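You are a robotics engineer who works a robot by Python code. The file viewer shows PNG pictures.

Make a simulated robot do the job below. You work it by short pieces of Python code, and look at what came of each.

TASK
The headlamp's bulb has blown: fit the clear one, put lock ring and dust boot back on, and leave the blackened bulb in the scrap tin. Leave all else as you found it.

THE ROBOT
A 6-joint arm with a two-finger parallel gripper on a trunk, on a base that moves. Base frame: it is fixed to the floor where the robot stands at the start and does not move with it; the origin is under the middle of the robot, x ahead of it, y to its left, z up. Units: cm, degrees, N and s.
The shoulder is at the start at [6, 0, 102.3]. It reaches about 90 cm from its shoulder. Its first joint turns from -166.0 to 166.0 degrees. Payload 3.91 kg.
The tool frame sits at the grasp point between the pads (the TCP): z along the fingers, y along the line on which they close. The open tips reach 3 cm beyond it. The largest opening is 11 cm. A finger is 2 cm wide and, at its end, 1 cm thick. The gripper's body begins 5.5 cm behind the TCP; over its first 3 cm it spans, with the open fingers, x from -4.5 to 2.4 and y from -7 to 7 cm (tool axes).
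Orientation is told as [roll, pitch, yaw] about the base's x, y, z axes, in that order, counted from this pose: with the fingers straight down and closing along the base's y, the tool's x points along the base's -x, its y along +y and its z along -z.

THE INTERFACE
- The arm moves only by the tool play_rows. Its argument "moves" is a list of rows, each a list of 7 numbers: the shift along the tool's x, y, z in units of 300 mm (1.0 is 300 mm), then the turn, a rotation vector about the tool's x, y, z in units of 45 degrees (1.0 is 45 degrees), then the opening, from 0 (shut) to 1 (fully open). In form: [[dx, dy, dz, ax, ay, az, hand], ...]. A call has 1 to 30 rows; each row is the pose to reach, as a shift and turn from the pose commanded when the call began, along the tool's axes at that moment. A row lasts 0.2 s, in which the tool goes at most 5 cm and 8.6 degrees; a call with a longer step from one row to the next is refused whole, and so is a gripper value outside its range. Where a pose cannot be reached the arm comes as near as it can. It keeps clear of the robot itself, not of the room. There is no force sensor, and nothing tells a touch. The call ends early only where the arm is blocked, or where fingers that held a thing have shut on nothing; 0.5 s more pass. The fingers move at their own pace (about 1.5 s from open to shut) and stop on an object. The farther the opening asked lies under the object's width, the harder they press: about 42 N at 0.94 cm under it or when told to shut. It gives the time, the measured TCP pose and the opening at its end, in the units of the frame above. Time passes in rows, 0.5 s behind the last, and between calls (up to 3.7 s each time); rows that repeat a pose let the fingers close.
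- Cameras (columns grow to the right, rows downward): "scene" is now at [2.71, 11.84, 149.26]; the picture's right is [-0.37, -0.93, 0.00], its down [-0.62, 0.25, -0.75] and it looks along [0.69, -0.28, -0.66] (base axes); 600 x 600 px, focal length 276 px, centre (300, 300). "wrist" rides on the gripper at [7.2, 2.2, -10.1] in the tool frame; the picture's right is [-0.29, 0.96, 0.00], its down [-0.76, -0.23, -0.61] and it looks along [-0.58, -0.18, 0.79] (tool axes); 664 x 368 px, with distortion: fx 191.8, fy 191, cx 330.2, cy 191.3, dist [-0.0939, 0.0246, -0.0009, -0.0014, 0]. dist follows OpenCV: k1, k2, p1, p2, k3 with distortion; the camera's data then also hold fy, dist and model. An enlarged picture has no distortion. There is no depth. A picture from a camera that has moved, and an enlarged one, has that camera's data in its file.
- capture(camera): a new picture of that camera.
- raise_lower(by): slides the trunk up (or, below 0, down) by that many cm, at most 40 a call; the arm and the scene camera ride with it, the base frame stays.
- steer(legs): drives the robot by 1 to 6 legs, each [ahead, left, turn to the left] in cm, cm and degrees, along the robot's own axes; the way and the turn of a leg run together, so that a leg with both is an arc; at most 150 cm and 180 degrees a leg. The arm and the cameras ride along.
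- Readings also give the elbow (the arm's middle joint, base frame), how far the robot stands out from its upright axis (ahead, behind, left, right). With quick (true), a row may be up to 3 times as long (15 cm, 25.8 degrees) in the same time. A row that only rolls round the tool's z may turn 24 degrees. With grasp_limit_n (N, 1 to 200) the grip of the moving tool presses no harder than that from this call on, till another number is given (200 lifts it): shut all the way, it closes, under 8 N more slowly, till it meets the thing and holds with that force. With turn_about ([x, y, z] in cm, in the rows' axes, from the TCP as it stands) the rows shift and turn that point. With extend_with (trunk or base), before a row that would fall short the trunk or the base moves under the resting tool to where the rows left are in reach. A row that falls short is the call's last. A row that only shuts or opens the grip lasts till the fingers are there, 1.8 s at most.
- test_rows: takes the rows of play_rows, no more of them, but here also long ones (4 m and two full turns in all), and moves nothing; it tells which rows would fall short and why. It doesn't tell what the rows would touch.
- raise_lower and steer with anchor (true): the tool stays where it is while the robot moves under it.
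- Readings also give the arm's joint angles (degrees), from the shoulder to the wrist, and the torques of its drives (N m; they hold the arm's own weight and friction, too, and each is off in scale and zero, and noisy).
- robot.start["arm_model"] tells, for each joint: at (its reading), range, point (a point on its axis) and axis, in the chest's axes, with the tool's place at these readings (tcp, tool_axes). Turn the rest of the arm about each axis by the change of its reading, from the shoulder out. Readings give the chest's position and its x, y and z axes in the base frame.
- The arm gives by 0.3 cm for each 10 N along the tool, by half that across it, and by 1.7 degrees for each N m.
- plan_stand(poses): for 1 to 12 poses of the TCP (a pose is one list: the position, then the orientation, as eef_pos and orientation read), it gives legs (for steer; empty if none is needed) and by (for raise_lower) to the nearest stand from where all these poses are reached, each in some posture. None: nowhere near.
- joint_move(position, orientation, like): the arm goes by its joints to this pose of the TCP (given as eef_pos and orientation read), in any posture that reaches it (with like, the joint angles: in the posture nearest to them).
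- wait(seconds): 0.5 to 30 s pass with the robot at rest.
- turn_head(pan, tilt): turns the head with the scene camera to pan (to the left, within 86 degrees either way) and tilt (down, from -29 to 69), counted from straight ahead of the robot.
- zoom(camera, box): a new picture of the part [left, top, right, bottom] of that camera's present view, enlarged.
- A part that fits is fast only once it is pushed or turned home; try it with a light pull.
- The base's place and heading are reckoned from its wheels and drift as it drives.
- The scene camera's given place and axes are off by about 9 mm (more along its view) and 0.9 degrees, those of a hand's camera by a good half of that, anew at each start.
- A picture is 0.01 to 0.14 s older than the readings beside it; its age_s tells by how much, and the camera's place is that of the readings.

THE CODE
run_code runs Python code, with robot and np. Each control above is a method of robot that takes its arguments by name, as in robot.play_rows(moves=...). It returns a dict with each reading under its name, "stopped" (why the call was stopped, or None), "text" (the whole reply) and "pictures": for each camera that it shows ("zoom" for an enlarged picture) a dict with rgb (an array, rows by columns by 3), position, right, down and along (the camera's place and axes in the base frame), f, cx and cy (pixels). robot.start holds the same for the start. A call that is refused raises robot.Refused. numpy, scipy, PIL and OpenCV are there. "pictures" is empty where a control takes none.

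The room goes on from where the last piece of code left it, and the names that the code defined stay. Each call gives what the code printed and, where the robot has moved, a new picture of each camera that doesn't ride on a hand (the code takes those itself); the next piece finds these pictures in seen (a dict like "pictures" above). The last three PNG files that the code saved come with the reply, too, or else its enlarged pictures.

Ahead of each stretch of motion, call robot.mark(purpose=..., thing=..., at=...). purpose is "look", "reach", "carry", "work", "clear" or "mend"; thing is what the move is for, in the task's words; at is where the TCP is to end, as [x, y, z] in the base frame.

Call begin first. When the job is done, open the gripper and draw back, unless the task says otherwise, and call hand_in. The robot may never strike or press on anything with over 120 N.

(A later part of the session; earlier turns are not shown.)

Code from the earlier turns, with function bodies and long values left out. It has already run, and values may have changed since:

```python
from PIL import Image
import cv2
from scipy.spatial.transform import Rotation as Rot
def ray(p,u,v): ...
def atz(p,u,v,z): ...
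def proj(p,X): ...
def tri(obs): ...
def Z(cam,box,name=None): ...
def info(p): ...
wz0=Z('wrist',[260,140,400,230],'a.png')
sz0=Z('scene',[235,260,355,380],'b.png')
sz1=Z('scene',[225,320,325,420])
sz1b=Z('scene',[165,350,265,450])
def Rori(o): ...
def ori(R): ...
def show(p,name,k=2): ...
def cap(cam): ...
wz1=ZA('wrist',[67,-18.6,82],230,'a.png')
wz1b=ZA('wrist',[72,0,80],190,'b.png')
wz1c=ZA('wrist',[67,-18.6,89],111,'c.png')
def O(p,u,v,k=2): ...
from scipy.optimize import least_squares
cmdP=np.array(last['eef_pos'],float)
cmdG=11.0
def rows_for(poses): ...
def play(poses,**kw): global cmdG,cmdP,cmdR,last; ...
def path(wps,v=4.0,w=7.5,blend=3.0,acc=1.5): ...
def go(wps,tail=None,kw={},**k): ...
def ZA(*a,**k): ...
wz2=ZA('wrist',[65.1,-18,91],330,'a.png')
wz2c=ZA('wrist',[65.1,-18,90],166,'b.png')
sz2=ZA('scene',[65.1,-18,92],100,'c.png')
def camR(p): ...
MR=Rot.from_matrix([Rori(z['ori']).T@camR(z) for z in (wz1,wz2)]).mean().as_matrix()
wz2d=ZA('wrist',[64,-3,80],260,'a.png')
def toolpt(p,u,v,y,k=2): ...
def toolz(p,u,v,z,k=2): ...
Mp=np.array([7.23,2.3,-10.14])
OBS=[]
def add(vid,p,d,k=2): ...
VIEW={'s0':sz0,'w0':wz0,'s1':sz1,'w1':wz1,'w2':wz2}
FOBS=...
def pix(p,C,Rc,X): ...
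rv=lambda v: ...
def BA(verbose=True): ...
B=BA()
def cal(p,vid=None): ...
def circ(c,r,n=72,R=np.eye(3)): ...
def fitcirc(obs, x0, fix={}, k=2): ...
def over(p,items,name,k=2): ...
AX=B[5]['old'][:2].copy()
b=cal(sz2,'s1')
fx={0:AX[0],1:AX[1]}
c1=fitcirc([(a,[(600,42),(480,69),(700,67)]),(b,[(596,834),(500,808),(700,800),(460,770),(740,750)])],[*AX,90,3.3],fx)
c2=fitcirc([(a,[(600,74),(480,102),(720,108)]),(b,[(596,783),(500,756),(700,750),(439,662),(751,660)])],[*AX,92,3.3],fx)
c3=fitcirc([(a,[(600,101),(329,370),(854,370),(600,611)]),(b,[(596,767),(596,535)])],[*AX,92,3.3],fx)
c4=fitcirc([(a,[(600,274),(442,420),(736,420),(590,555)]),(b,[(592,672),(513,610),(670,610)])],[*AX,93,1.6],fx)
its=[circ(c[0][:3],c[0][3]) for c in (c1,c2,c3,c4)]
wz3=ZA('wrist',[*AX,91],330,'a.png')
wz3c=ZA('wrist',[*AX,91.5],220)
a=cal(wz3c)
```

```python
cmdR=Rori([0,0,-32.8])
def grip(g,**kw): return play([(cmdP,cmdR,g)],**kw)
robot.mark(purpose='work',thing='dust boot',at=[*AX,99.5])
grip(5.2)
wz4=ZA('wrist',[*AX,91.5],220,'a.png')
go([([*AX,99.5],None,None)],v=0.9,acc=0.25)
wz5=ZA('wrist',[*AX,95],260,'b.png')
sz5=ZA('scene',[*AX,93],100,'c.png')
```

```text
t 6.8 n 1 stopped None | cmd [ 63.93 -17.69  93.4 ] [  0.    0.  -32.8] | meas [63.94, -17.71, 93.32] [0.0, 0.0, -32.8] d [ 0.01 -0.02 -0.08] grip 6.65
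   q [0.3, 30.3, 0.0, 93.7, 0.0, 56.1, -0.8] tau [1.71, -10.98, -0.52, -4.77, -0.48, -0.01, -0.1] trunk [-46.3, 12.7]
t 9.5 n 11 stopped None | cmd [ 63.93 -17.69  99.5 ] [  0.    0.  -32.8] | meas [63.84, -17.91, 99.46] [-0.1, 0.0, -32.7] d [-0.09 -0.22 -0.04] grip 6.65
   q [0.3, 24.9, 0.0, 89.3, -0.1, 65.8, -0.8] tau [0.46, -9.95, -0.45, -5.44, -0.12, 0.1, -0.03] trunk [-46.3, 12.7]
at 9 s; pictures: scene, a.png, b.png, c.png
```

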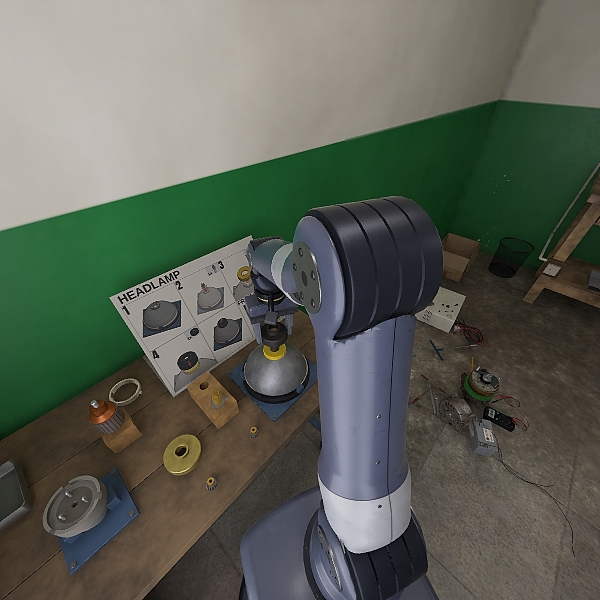

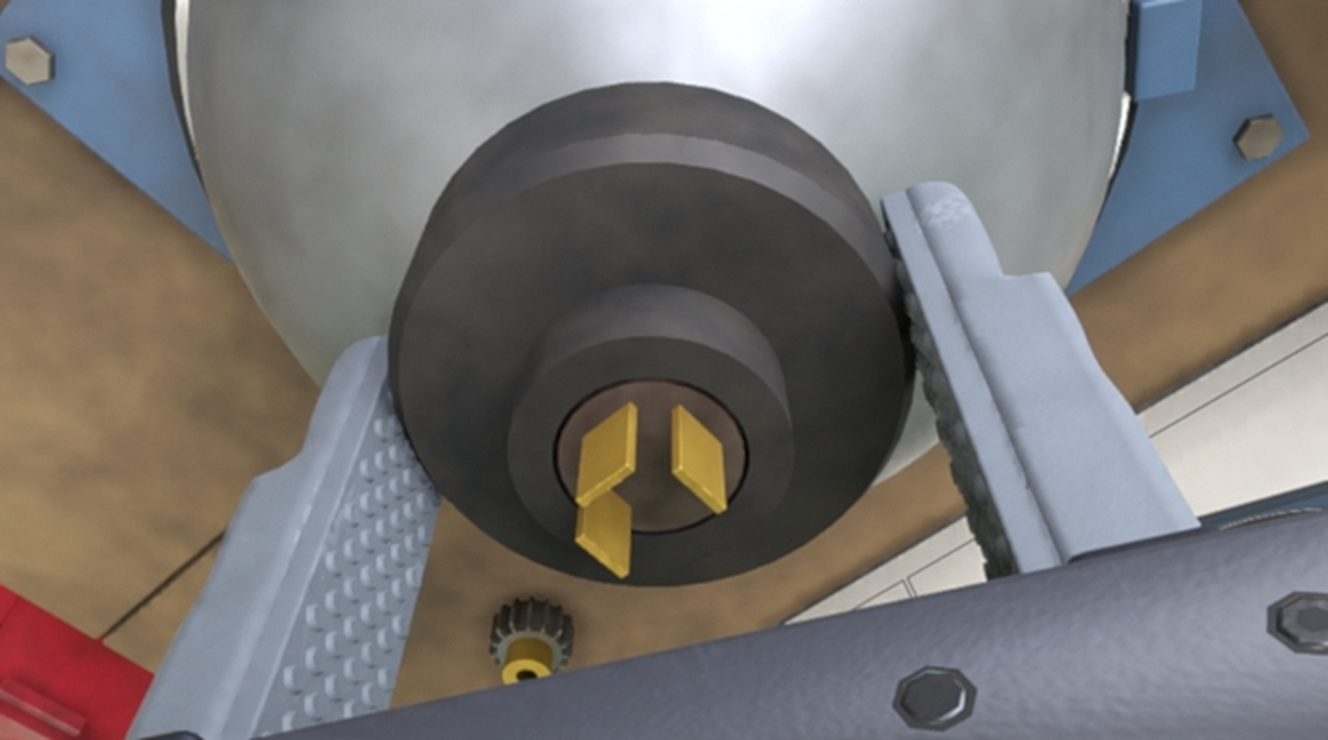

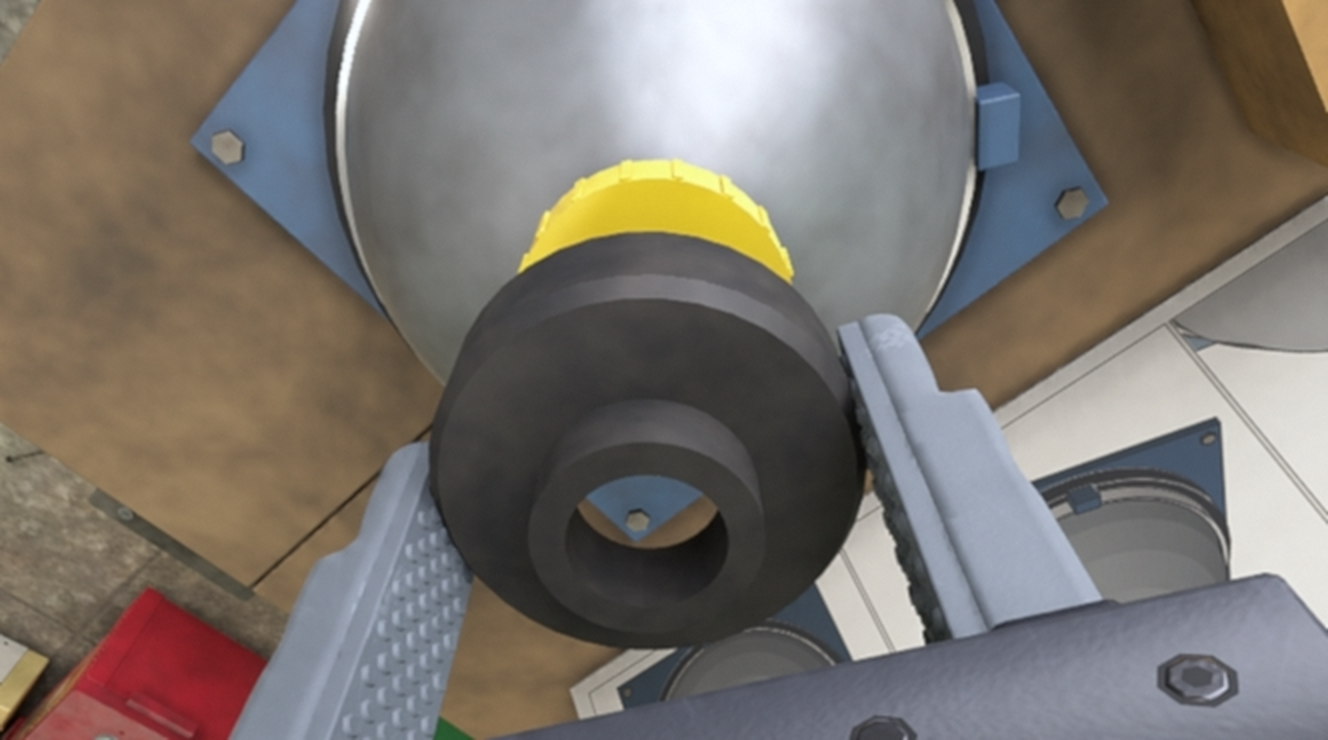

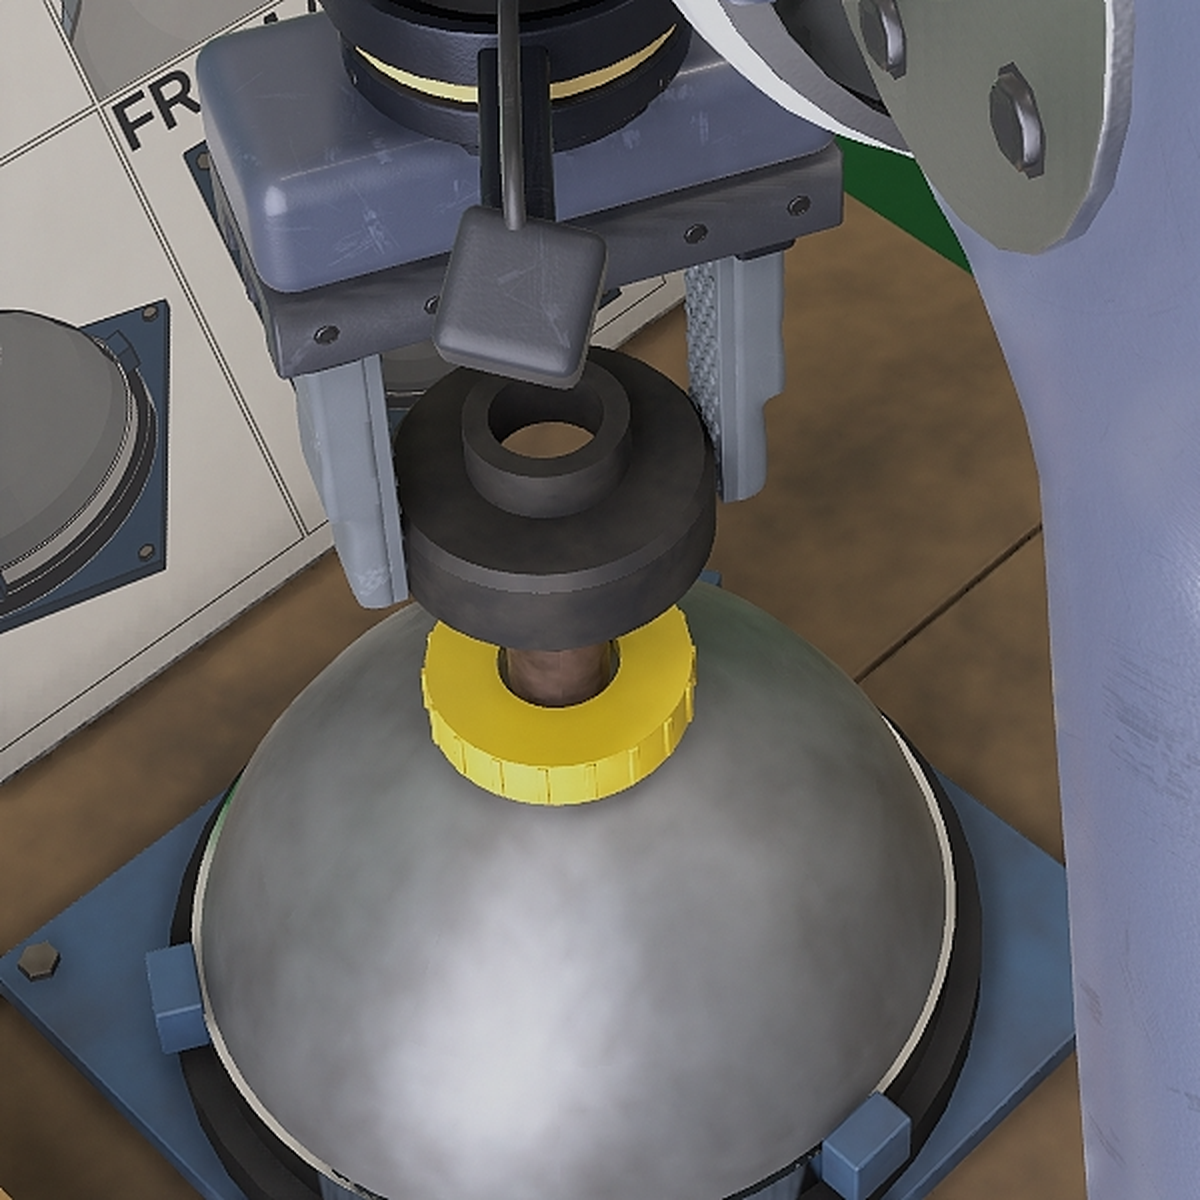

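```python
VIEW['w3']=wz3;VIEW['w5']=wz5
add('w3',wz3c,{'boltFR':(33,65),'boltBL':(1263,144),'old':(657,464),'gear3':(529,678),'plBL':(1310,141)})
add('w3',wz3,{'plFR':(222,185)})
add('w5',wz5,{'boltFR':(227,148),'boltBL':(1073,204),'boltBR':(638,520),'plFR':(190,142),'plBL':(1108,202),'groove':(252,587)})
B=BA()
for p,uv in ((wz4,[(650,379),(554,458),(749,458),(651,533)]),(wz5,[(647,475),(566,543),(728,543),(647,606)])):
    a=cal(p);c,e=fitcirc([(a,uv)],[*AX,a['Pt'][2],1.15],{3:1.15});print(c,e,a['Rt'].T@(c[:3]-a['Pt']))
a=cal(wz2,'w2');print('table corner',atz(a,0/2,370/2,80),atz(a,208/2,0,80))
```

```text
cost 21.942843239975637 123 wm [ 0.21  0.16 -0.46 -0.1   0.15  0.08] [0.06 0.04 0.1  0.11 0.11 0.11] sm [ 0.12 -0.42  0.79  0.1   0.41 -0.67] od [ 0.17 -0.16 -0.08] a [0.97 0.05]
blkBRt [79.38 -6.29 81.98] [54.8  26.77 79.25]
blkFLb [65.76  2.91 79.96] [0.09 0.09 0.16]
blkFRb [64.88 -3.39 79.96] [0.08 0.07 0.15]
blkFRt [64.85 -3.42 85.23] [0.07 0.07 0.14]
boltBL [ 74.25 -10.03  80.99] [0.09 0.07 0.14]
boltBR [ 71.63 -27.99  81.  ] [0.09 0.09 0.14]
boltFL [56.29 -7.42 80.99] [0.06 0.07 0.14]
boltFR [ 53.69 -25.4   80.99] [0.07 0.08 0.14]
gear2 [57.86 -1.42 82.17] [0.08 0.08 0.16]
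gear3 [ 71.55 -32.59  82.13] [0.13 0.16 0.22]
groove [ 61.84 -41.78  79.96] [0.1  0.16 0.16]
hole2 [74.47 -1.57 85.32] [0.1  0.08 0.15]
newtop [68.29 -0.68 87.81] [0.09 0.08 0.16]
old [ 63.96 -17.7   93.51] [0.06 0.06 0.12]
plBL [75.21 -9.31 80.65] [0.11 0.07 0.17]
plBR [ 72.49 -29.03  80.49] [0.18 0.17 0.32]
plFR [ 52.75 -26.08  80.76] [0.08 0.13 0.23]
tabA [66.9  -2.53 85.61] [0.08 0.07 0.14]
tabB [67.67 -2.9  85.56] [0.08 0.07 0.14]
big []
fing [ 0.31 -0.35  0.26  0.91 -0.62  0.92 -0.38 -0.36 -0.1  -0.31  0.36 -0.61
 -0.23 -0.08  0.17  0.68  0.04 -0.83 -1.15  0.15]
[[-0.   -0.01  0.01 -0.04 -0.01  0.01]
 [ 0.01  0.01 -0.01  0.03  0.02 -0.03]
 [ 0.01  0.   -0.    0.03  0.   -0.  ]
 [ 0.02 -0.04  0.01 -0.    0.    0.  ]
 [ 0.02  0.02  0.03  0.03 -0.02 -0.05]
 [-0.05 -0.04 -0.02 -0.1  -0.01  0.01]
 [-0.    0.06 -0.01  0.05 -0.01  0.04]]
[ 63.97 -17.73  93.39   1.15] 0.01 [-0.06 -0.02 -0.02]
[ 63.87 -17.86  99.67   1.15] 0.004 [ 0.06  0.02 -0.17]
table corner [ 45.93 -39.44  80.  ] [ 48.46 -20.94  80.  ]
at 9 s; pictures: none, as the robot has not moved
```

```python
AX=B[5]['old'][:2].copy()
BOOT=np.array([62.4,-35.1,83.22])
robot.mark(purpose='carry',thing='dust boot',at=BOOT.tolist())
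go([([62.4,-35.1,99.5],None,None),(BOOT,None,None)],blend=7,acc=1.0)
wz6=ZA('wrist',BOOT-[0,0,2],400,'a.png')
sz6=ZA('scene',[*AX,91],100,'b.png')
```

```text
t 12.6 n 13 stopped None | cmd [ 62.4  -35.1   83.22] [  0.    0.  -32.8] | meas [62.26, -35.28, 83.08] [-0.1, 0.0, -32.7] d [-0.14 -0.18 -0.14] grip 6.65
   q [17.4, 53.6, 0.0, 73.4, -0.1, 53.0, -17.8] tau [0.56, -15.85, -0.51, -4.4, -0.1, 0.0, -0.04] trunk [-46.3, 12.7]
at 13 s; pictures: scene, a.png, b.png
```

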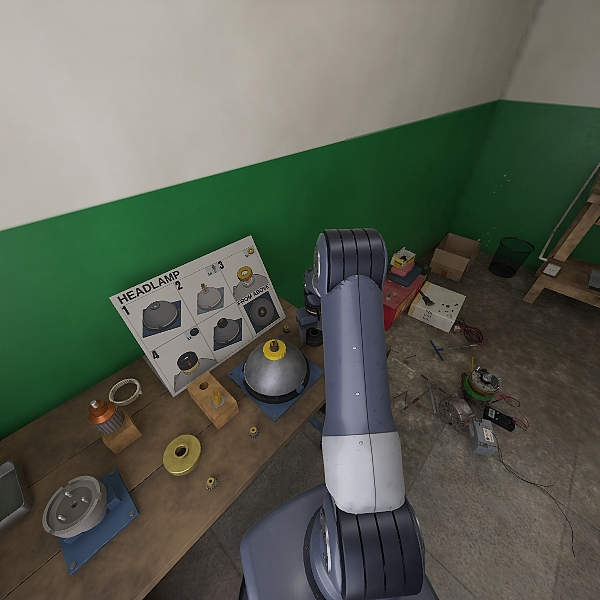

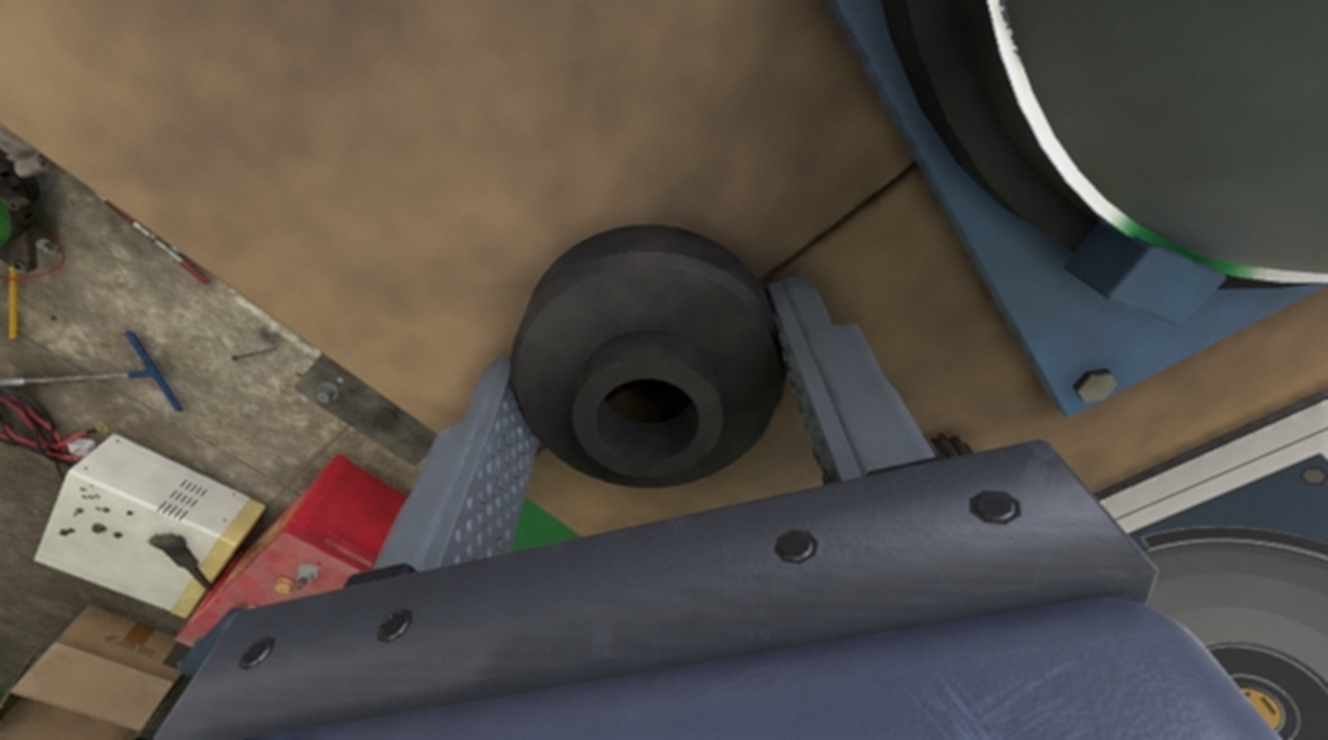

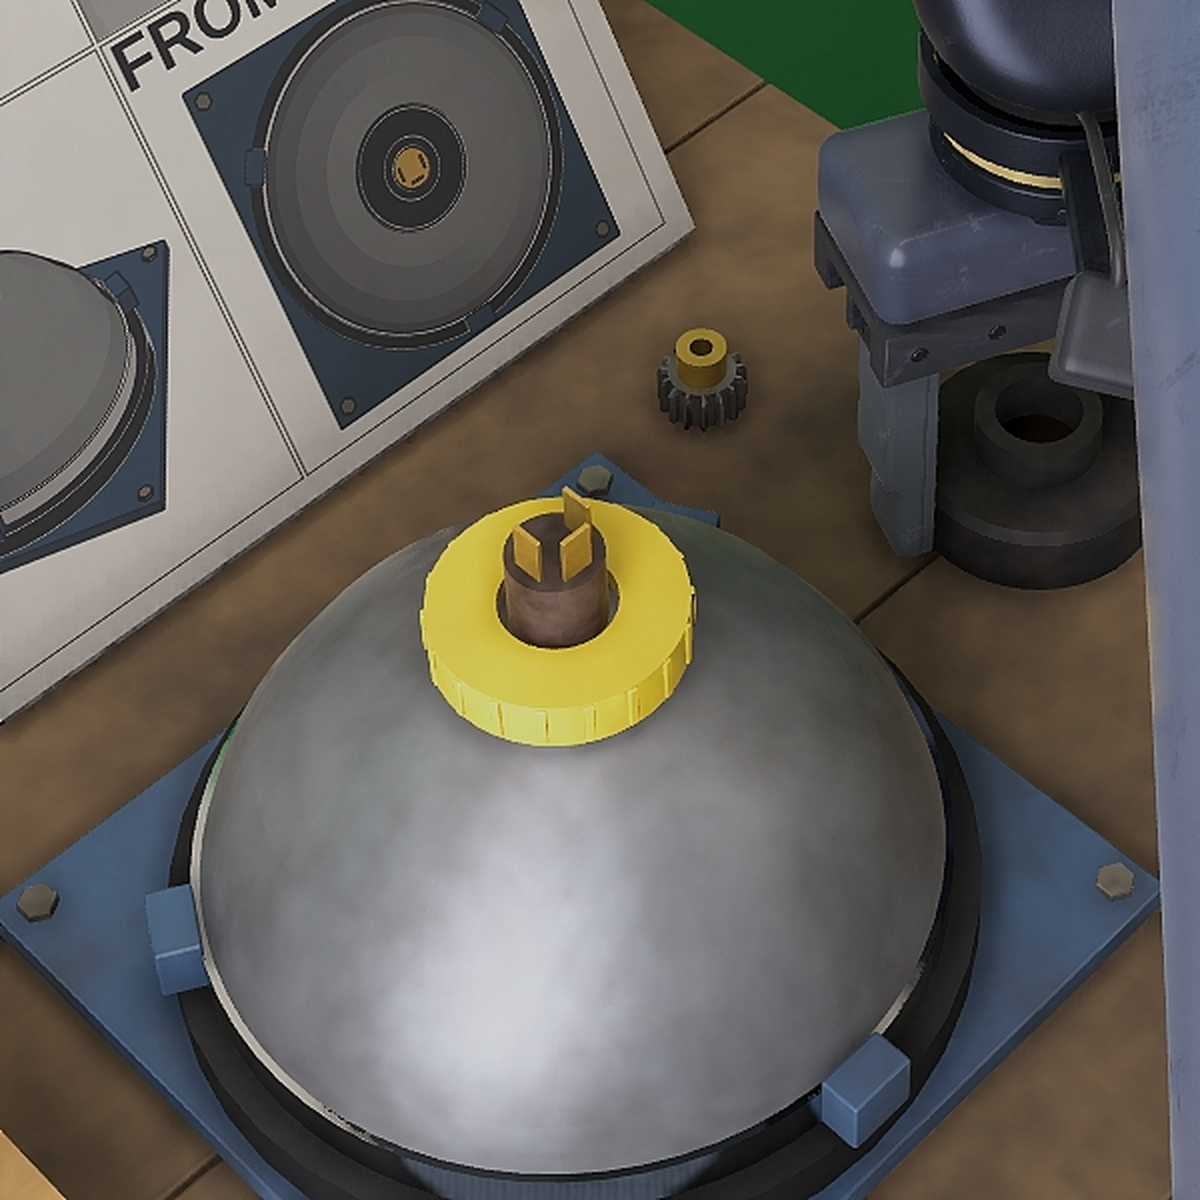

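```python
VIEW['w6']=wz6
add('w6',wz6,{'boltBR':(1099,388),'plBR':(1069,417)})
OBS[:]=[o for o in OBS if not(o[0]=='s1' and o[2]=='boltBR') and o[2]!='blkBRt']
add('s1',sz6,{'boltBR':(595,479)})
B=BA(False);print(B[0],B[4][-1],B[7]['w6'][0]-cmdP,ori(B[7]['w6'][1]),B[5]['old'],B[5]['groove'])
print(sz1['position'],sz6['position'],proj(cal(sz6,'s1'),[B[5]['boltBL'],B[5]['boltFR'],B[5]['gear3']])*2)
AX=B[5]['old'][:2].copy();fx={0:AX[0],1:AX[1]}
b=cal(sz6,'s1');a=cal(wz5,'w5')
r1=fitcirc([(b,[(556,709),(423,610),(692,600),(470,686),(640,685),(500,510),(640,517)]),(a,[(650,179),(560,215),(750,216)])],[*AX,91,3],fx);print('ring top',r1)
r2=fitcirc([(b,[(556,746),(480,729),(650,715)]),(a,[(650,160),(600,171),(705,169)])],[*AX,90,3],{**fx,3:r1[0][3]});print('ring bottom',r2)
r3=fitcirc([(b,[(557,650),(497,603),(619,600)])],[*AX,90,1.3],{**fx,2:r1[0][2]});print('ring hole',r3)
rits=[circ(c[0][:3],c[0][3]) for c in (r1,r2,r3)]
over(b,rits,'a.png')
```

```text
[ 0.21  0.16 -0.46 -0.1   0.15  0.08] [-0. -0.  0. -0. -0.  0.] [-0.14 -0.14 -0.06] [ -0.1    0.13 -32.68] [ 63.96 -17.7   93.52] [ 61.84 -41.78  79.96]
[ 32.61  17.14 149.26] [ 32.72  17.03 149.26] [[  37.54  898.75]
 [1113.97  876.79]
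 [ 699.66  347.17]]
ring top (array([ 63.96, -17.7 ,  91.86,   2.88]), 0.044)
ring bottom (array([ 63.96, -17.7 ,  90.55,   2.88]), 0.032)
ring hole (array([ 63.96, -17.7 ,  91.86,   1.33]), 0.021)
at 13 s; pictures: a.png
```

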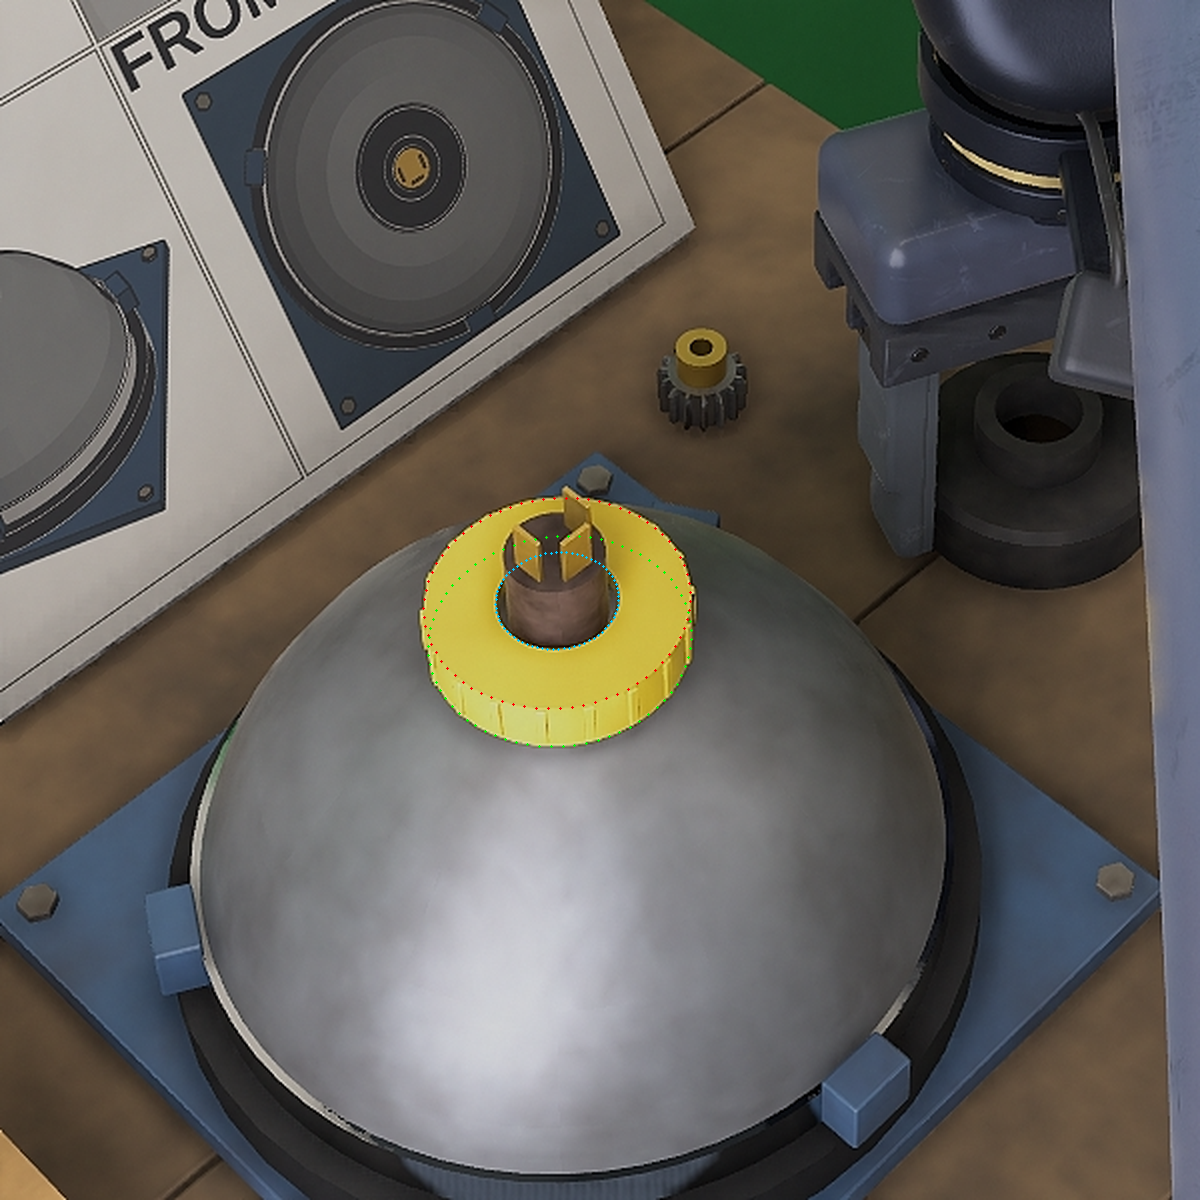

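```python
robot.mark(purpose='clear',thing='dust boot',at=[62.4,-35.1,88])
grip(8.2)
wz7=ZA('wrist',BOOT-[0,0,2],400)
robot.mark(purpose='reach',thing='lock ring',at=[*AX,93.65])
p=path([([62.4,-35.1,88],None,None),([62.4,-35.1,99.5],[0,0,-85],None),([*AX,100],[0,0,-175],None),([*AX,96.5],[0,0,-192],7.4)],w=8.2,blend=4)
print(len(p),robot.test_rows(moves=rows_for(p))['text'])
play(p)
wz8=ZA('wrist',[*AX,90],400,'a.png')
wz8c=ZA('wrist',[*AX,91.5],200)
over(cal(wz8c),rits,'b.png')
sz8=ZA('scene',[*AX,91],100,'c.png')
```

```text
t 13.2 n 1 stopped None | cmd [ 62.4  -35.1   83.22] [  0.    0.  -32.8] | meas [62.29, -35.23, 83.12] [-0.1, 0.0, -32.7] d [-0.11 -0.13 -0.1 ] grip 8.15
   q [17.3, 53.5, 0.0, 73.4, -0.2, 53.1, -17.7] tau [0.7, -15.58, -0.55, -4.56, -0.06, 0.03, -0.06] trunk [-46.3, 12.7]
24 every row is in reach
t 18.3 n 24 stopped None | cmd [ 63.96 -17.7   96.5 ] [  0.   0. 168.] | meas [63.9, -17.93, 96.56] [0.1, 0.0, 167.8] d [-0.06 -0.23  0.06] grip 7.46
   q [0.3, 27.4, 0.0, 91.7, -0.1, 60.9, 158.6] tau [0.91, -10.88, -0.55, -4.89, -0.02, -0.04, -0.1] trunk [-46.3, 12.7]
at 18 s; pictures: scene, a.png, b.png, c.png
```

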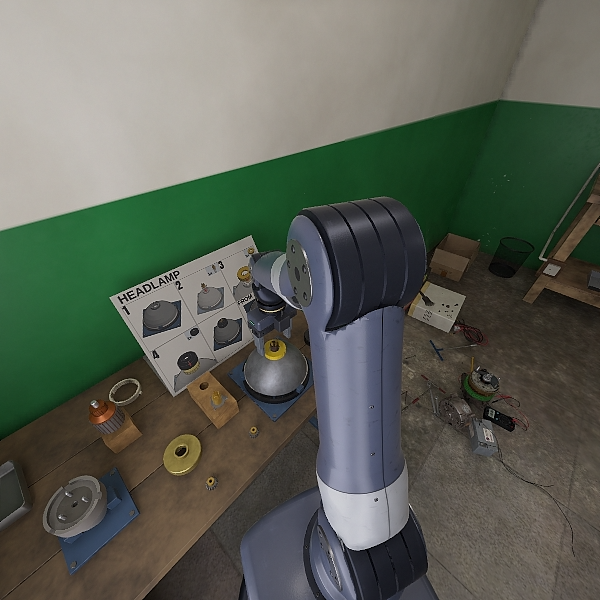

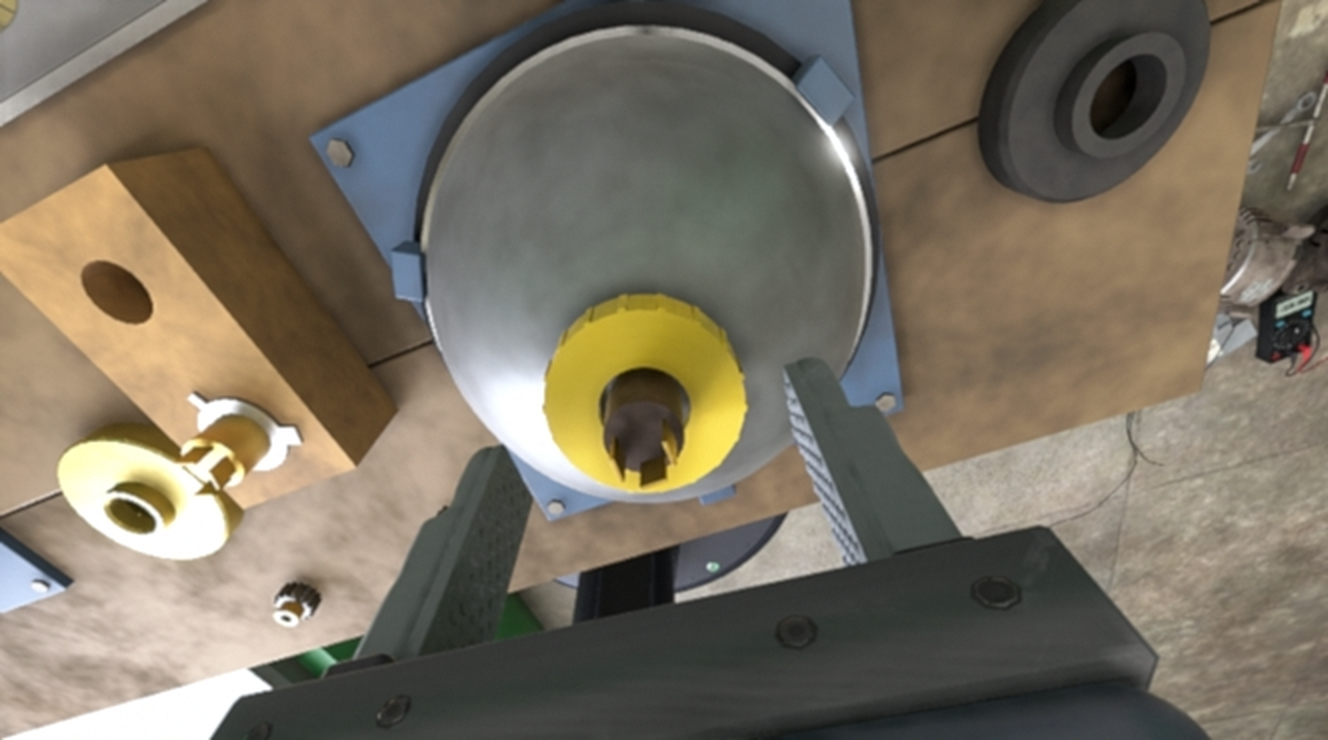

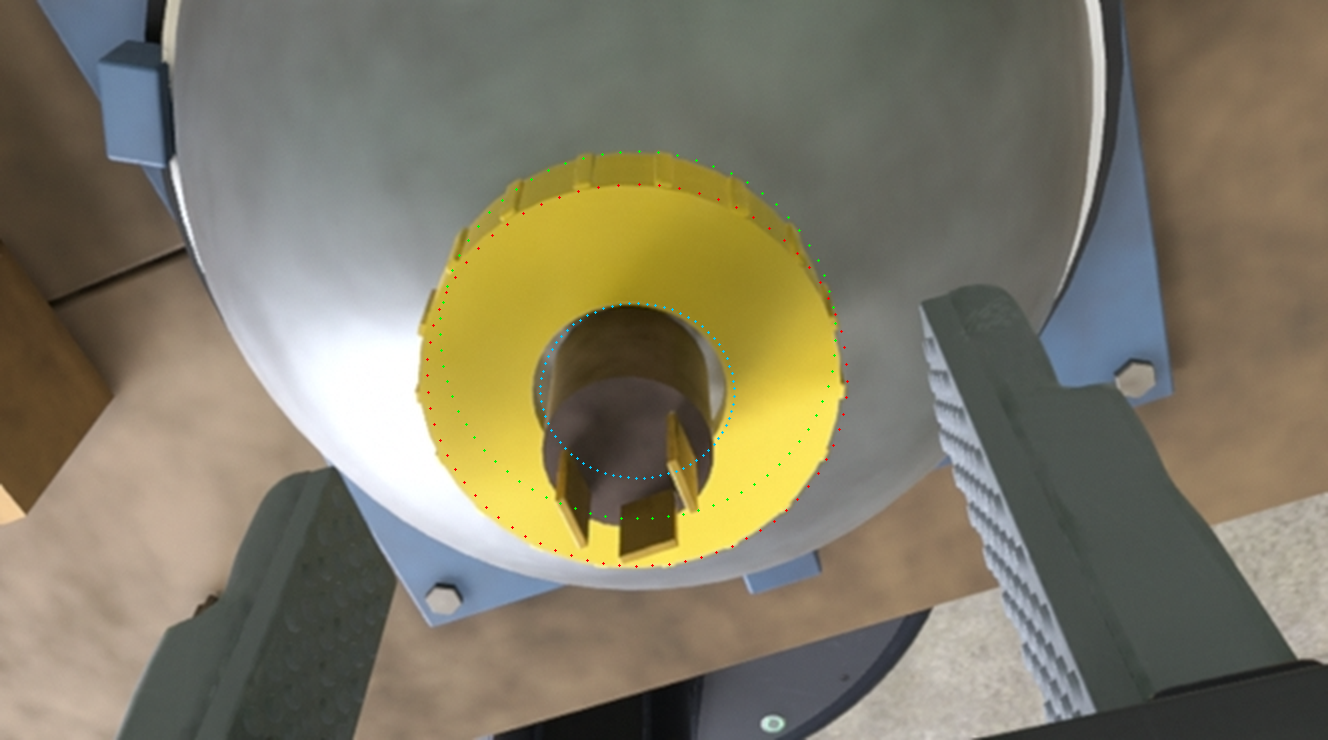

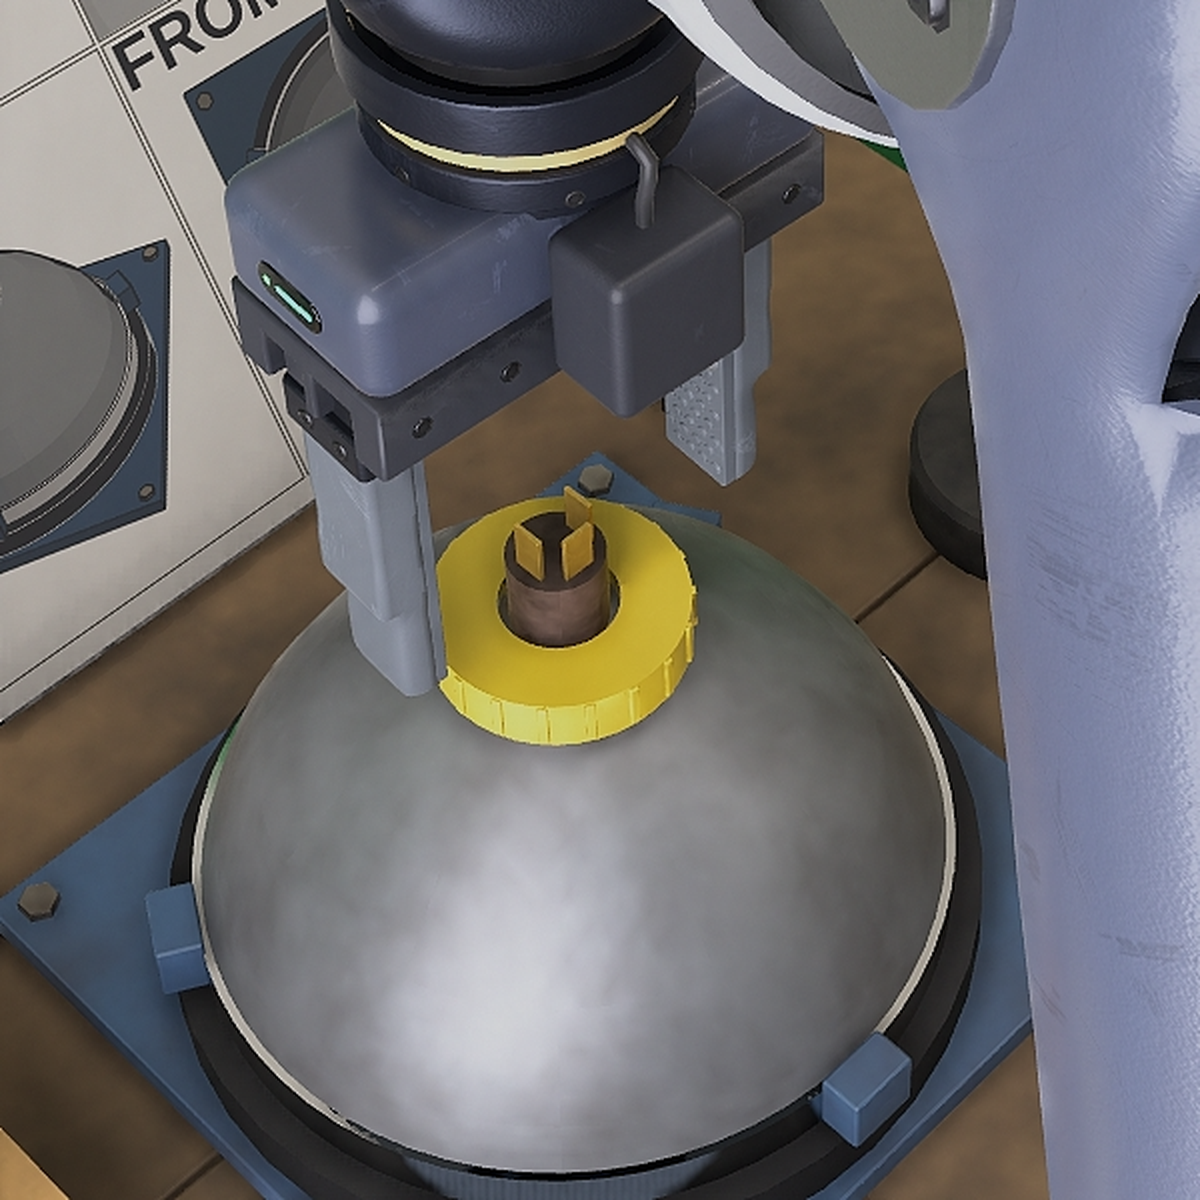

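```python
VIEW['w8']=wz8
add('w8',wz8,{'boltBL':(339,153),'plBL':(310,137),'hole2':(117,292),'blkFRb':(398,408),'blkFRt':(356,467),'gear2':(288,618),'tabA':(302,443),'tabB':(293,426)})
add('w8',wz8c,{'boltFR':(1136,380),'boltFL':(443,601),'old':(628,455),'plFR':(1172,394)})
FOBS+= [('s1',sz8,'w8',-1,1,7.43,724/2,486/2),('s1',sz8,'w8',-1,-1,7.43,446/2,678/2),('w8',wz8c,'w8',1,1,7.43,919/2,303/2),('w8',wz8c,'w8',1,-1,7.43,337/2,467/2)]
B=BA()
for k in B[7]:
    if k!='w0': print(k,B[7][k][0]-VIEW[k]['cmdP'],ori(B[7][k][1])-ori(VIEW[k]['cmdR']))
```

```text
cost 310.06533647535537 160 wm [ 0.22  0.16 -0.5  -0.06  0.16  0.09] [0.04 0.03 0.05 0.09 0.09 0.1 ] sm [ 0.09 -0.43  0.75  0.09  0.43 -0.66] od [ 0.23 -0.11 -0.12] a [0.97 0.07]
blkFLb [65.77  2.94 80.01] [0.07 0.07 0.1 ]
blkFRb [64.89 -3.36 79.98] [0.06 0.06 0.09]
blkFRt [64.86 -3.39 85.28] [0.05 0.06 0.08]
boltBL [74.26 -9.99 81.02] [0.05 0.05 0.07]
boltBR [ 71.63 -27.95  81.02] [0.05 0.05 0.07]
boltFL [56.3  -7.38 81.02] [0.05 0.05 0.07]
boltFR [ 53.7  -25.36  81.02] [0.04 0.05 0.07]
gear2 [57.82 -1.36 82.35] [0.07 0.06 0.11]
gear3 [ 71.55 -32.56  82.15] [0.12 0.14 0.19]
groove [ 61.84 -41.72  79.99] [0.08 0.11 0.1 ]
hole2 [74.49 -1.54 85.35] [0.07 0.07 0.08]
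newtop [68.3  -0.65 87.85] [0.08 0.06 0.11]
old [ 63.97 -17.67  93.55] [0.03 0.03 0.05]
plBL [75.21 -9.27 80.7 ] [0.07 0.05 0.1 ]
plBR [ 72.42 -28.93  80.63] [0.08 0.06 0.11]
plFR [ 52.75 -26.05  80.77] [0.05 0.06 0.11]
tabA [66.91 -2.49 85.63] [0.06 0.06 0.08]
tabB [67.68 -2.87 85.6 ] [0.06 0.06 0.08]
big [('w8', 'gear2', array([ 99.73, -45.06]))]
fing [ 0.23 -0.27  0.15  0.95 -0.64  0.95 -0.55 -0.19 -0.3  -0.24  0.18 -0.7
 -0.3   0.03  0.07  0.74 -0.   -0.63 -0.87  0.24 -0.51  0.28  0.25 -0.58
  0.36  0.02 -0.41 -0.49]
[[-0.   -0.01  0.01 -0.04 -0.01  0.  ]
 [ 0.01  0.01 -0.    0.02  0.01 -0.03]
 [ 0.01  0.   -0.01  0.02 -0.   -0.  ]
 [ 0.03 -0.04  0.01 -0.    0.   -0.02]
 [ 0.04  0.03  0.03  0.02 -0.02 -0.06]
 [-0.03 -0.03 -0.02 -0.11 -0.01  0.  ]
 [ 0.01  0.06 -0.01  0.05 -0.02  0.04]
 [-0.    0.01 -0.    0.   -0.    0.01]
 [-0.06 -0.04 -0.   -0.04 -0.02  0.04]]
w1 [ 0.05 -0.05 -0.05] [-0.03  0.01 -0.03]
w2 [0.06 0.03 0.05] [-0.05 -0.12  0.25]
w3 [-0.01 -0.04  0.08] [-0.06 -0.04  0.34]
w5 [-0.01 -0.16 -0.01] [ 0.01 -0.03  0.07]
w6 [-0.15 -0.13 -0.06] [-0.1   0.13  0.13]
w8 [-0.08 -0.06 -0.04] [ 0.12 -0.1  -0.15]
at 18 s; pictures: none, as the robot has not moved
```

```python
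OBS[:]=[o for o in OBS if not(o[0]=='w8' and o[2]=='gear2')]
B=BA(False);AX=B[5]['old'][:2].copy();print(B[5]['old'])
AXc=AX+[0.05,0.06]
robot.mark(purpose='reach',thing='lock ring',at=[*AXc,93.68])
go([([*AXc,93.68],None,7.0)],acc=0.8,tail=4.0)
wz9=ZA('wrist',[*AX,91.5],200,'a.png')
def turn(dyaw,dz=0,step=8.2,G=None):
    n=int(np.ceil(abs(dyaw)/step))+1
    w=np.ones(n);w[0]=w[-1]=0.5;f=np.cumsum(w)/w.sum()
    return [(cmdP+[0,0,dz*t],rv([0,0,dyaw*t])@cmdR,cmdG if G is None else G) for t in f]
robot.mark(purpose='work',thing='lock ring',at=[*AXc,94])
play(turn(60,0.05))
wz10=ZA('wrist',[*AX,91.5],200,'b.png')
sz10=ZA('scene',[*AX,91],100,'c.png')
```

```text
[ 63.97 -17.66  93.55]
t 20.1 n 5 stopped None | cmd [ 64.02 -17.6   93.68] [  0.   0. 168.] | meas [63.93, -17.65, 93.66] [0.1, -0.3, 167.9] d [-0.09 -0.05 -0.02] grip 5.69
   q [0.1, 30.0, 0.0, 93.5, -0.2, 56.6, 158.8] tau [0.48, -11.07, -0.51, -4.53, 0.2, 0.08, -0.07] trunk [-46.3, 12.7]
t 22.2 n 9 stopped None | cmd [ 64.02 -17.6   93.73] [   0.    0. -132.] | meas [63.94, -17.69, 93.71] [0.2, -0.3, -132.3] d [-0.08 -0.09 -0.02] grip 5.69
   q [0.1, 29.9, 0.0, 93.6, -0.4, 56.3, 99.3] tau [-0.22, -10.33, -0.48, -4.58, 0.24, 0.25, -0.07] trunk [-46.3, 12.7]
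at 22 s; pictures: scene, a.png, b.png, c.png
```

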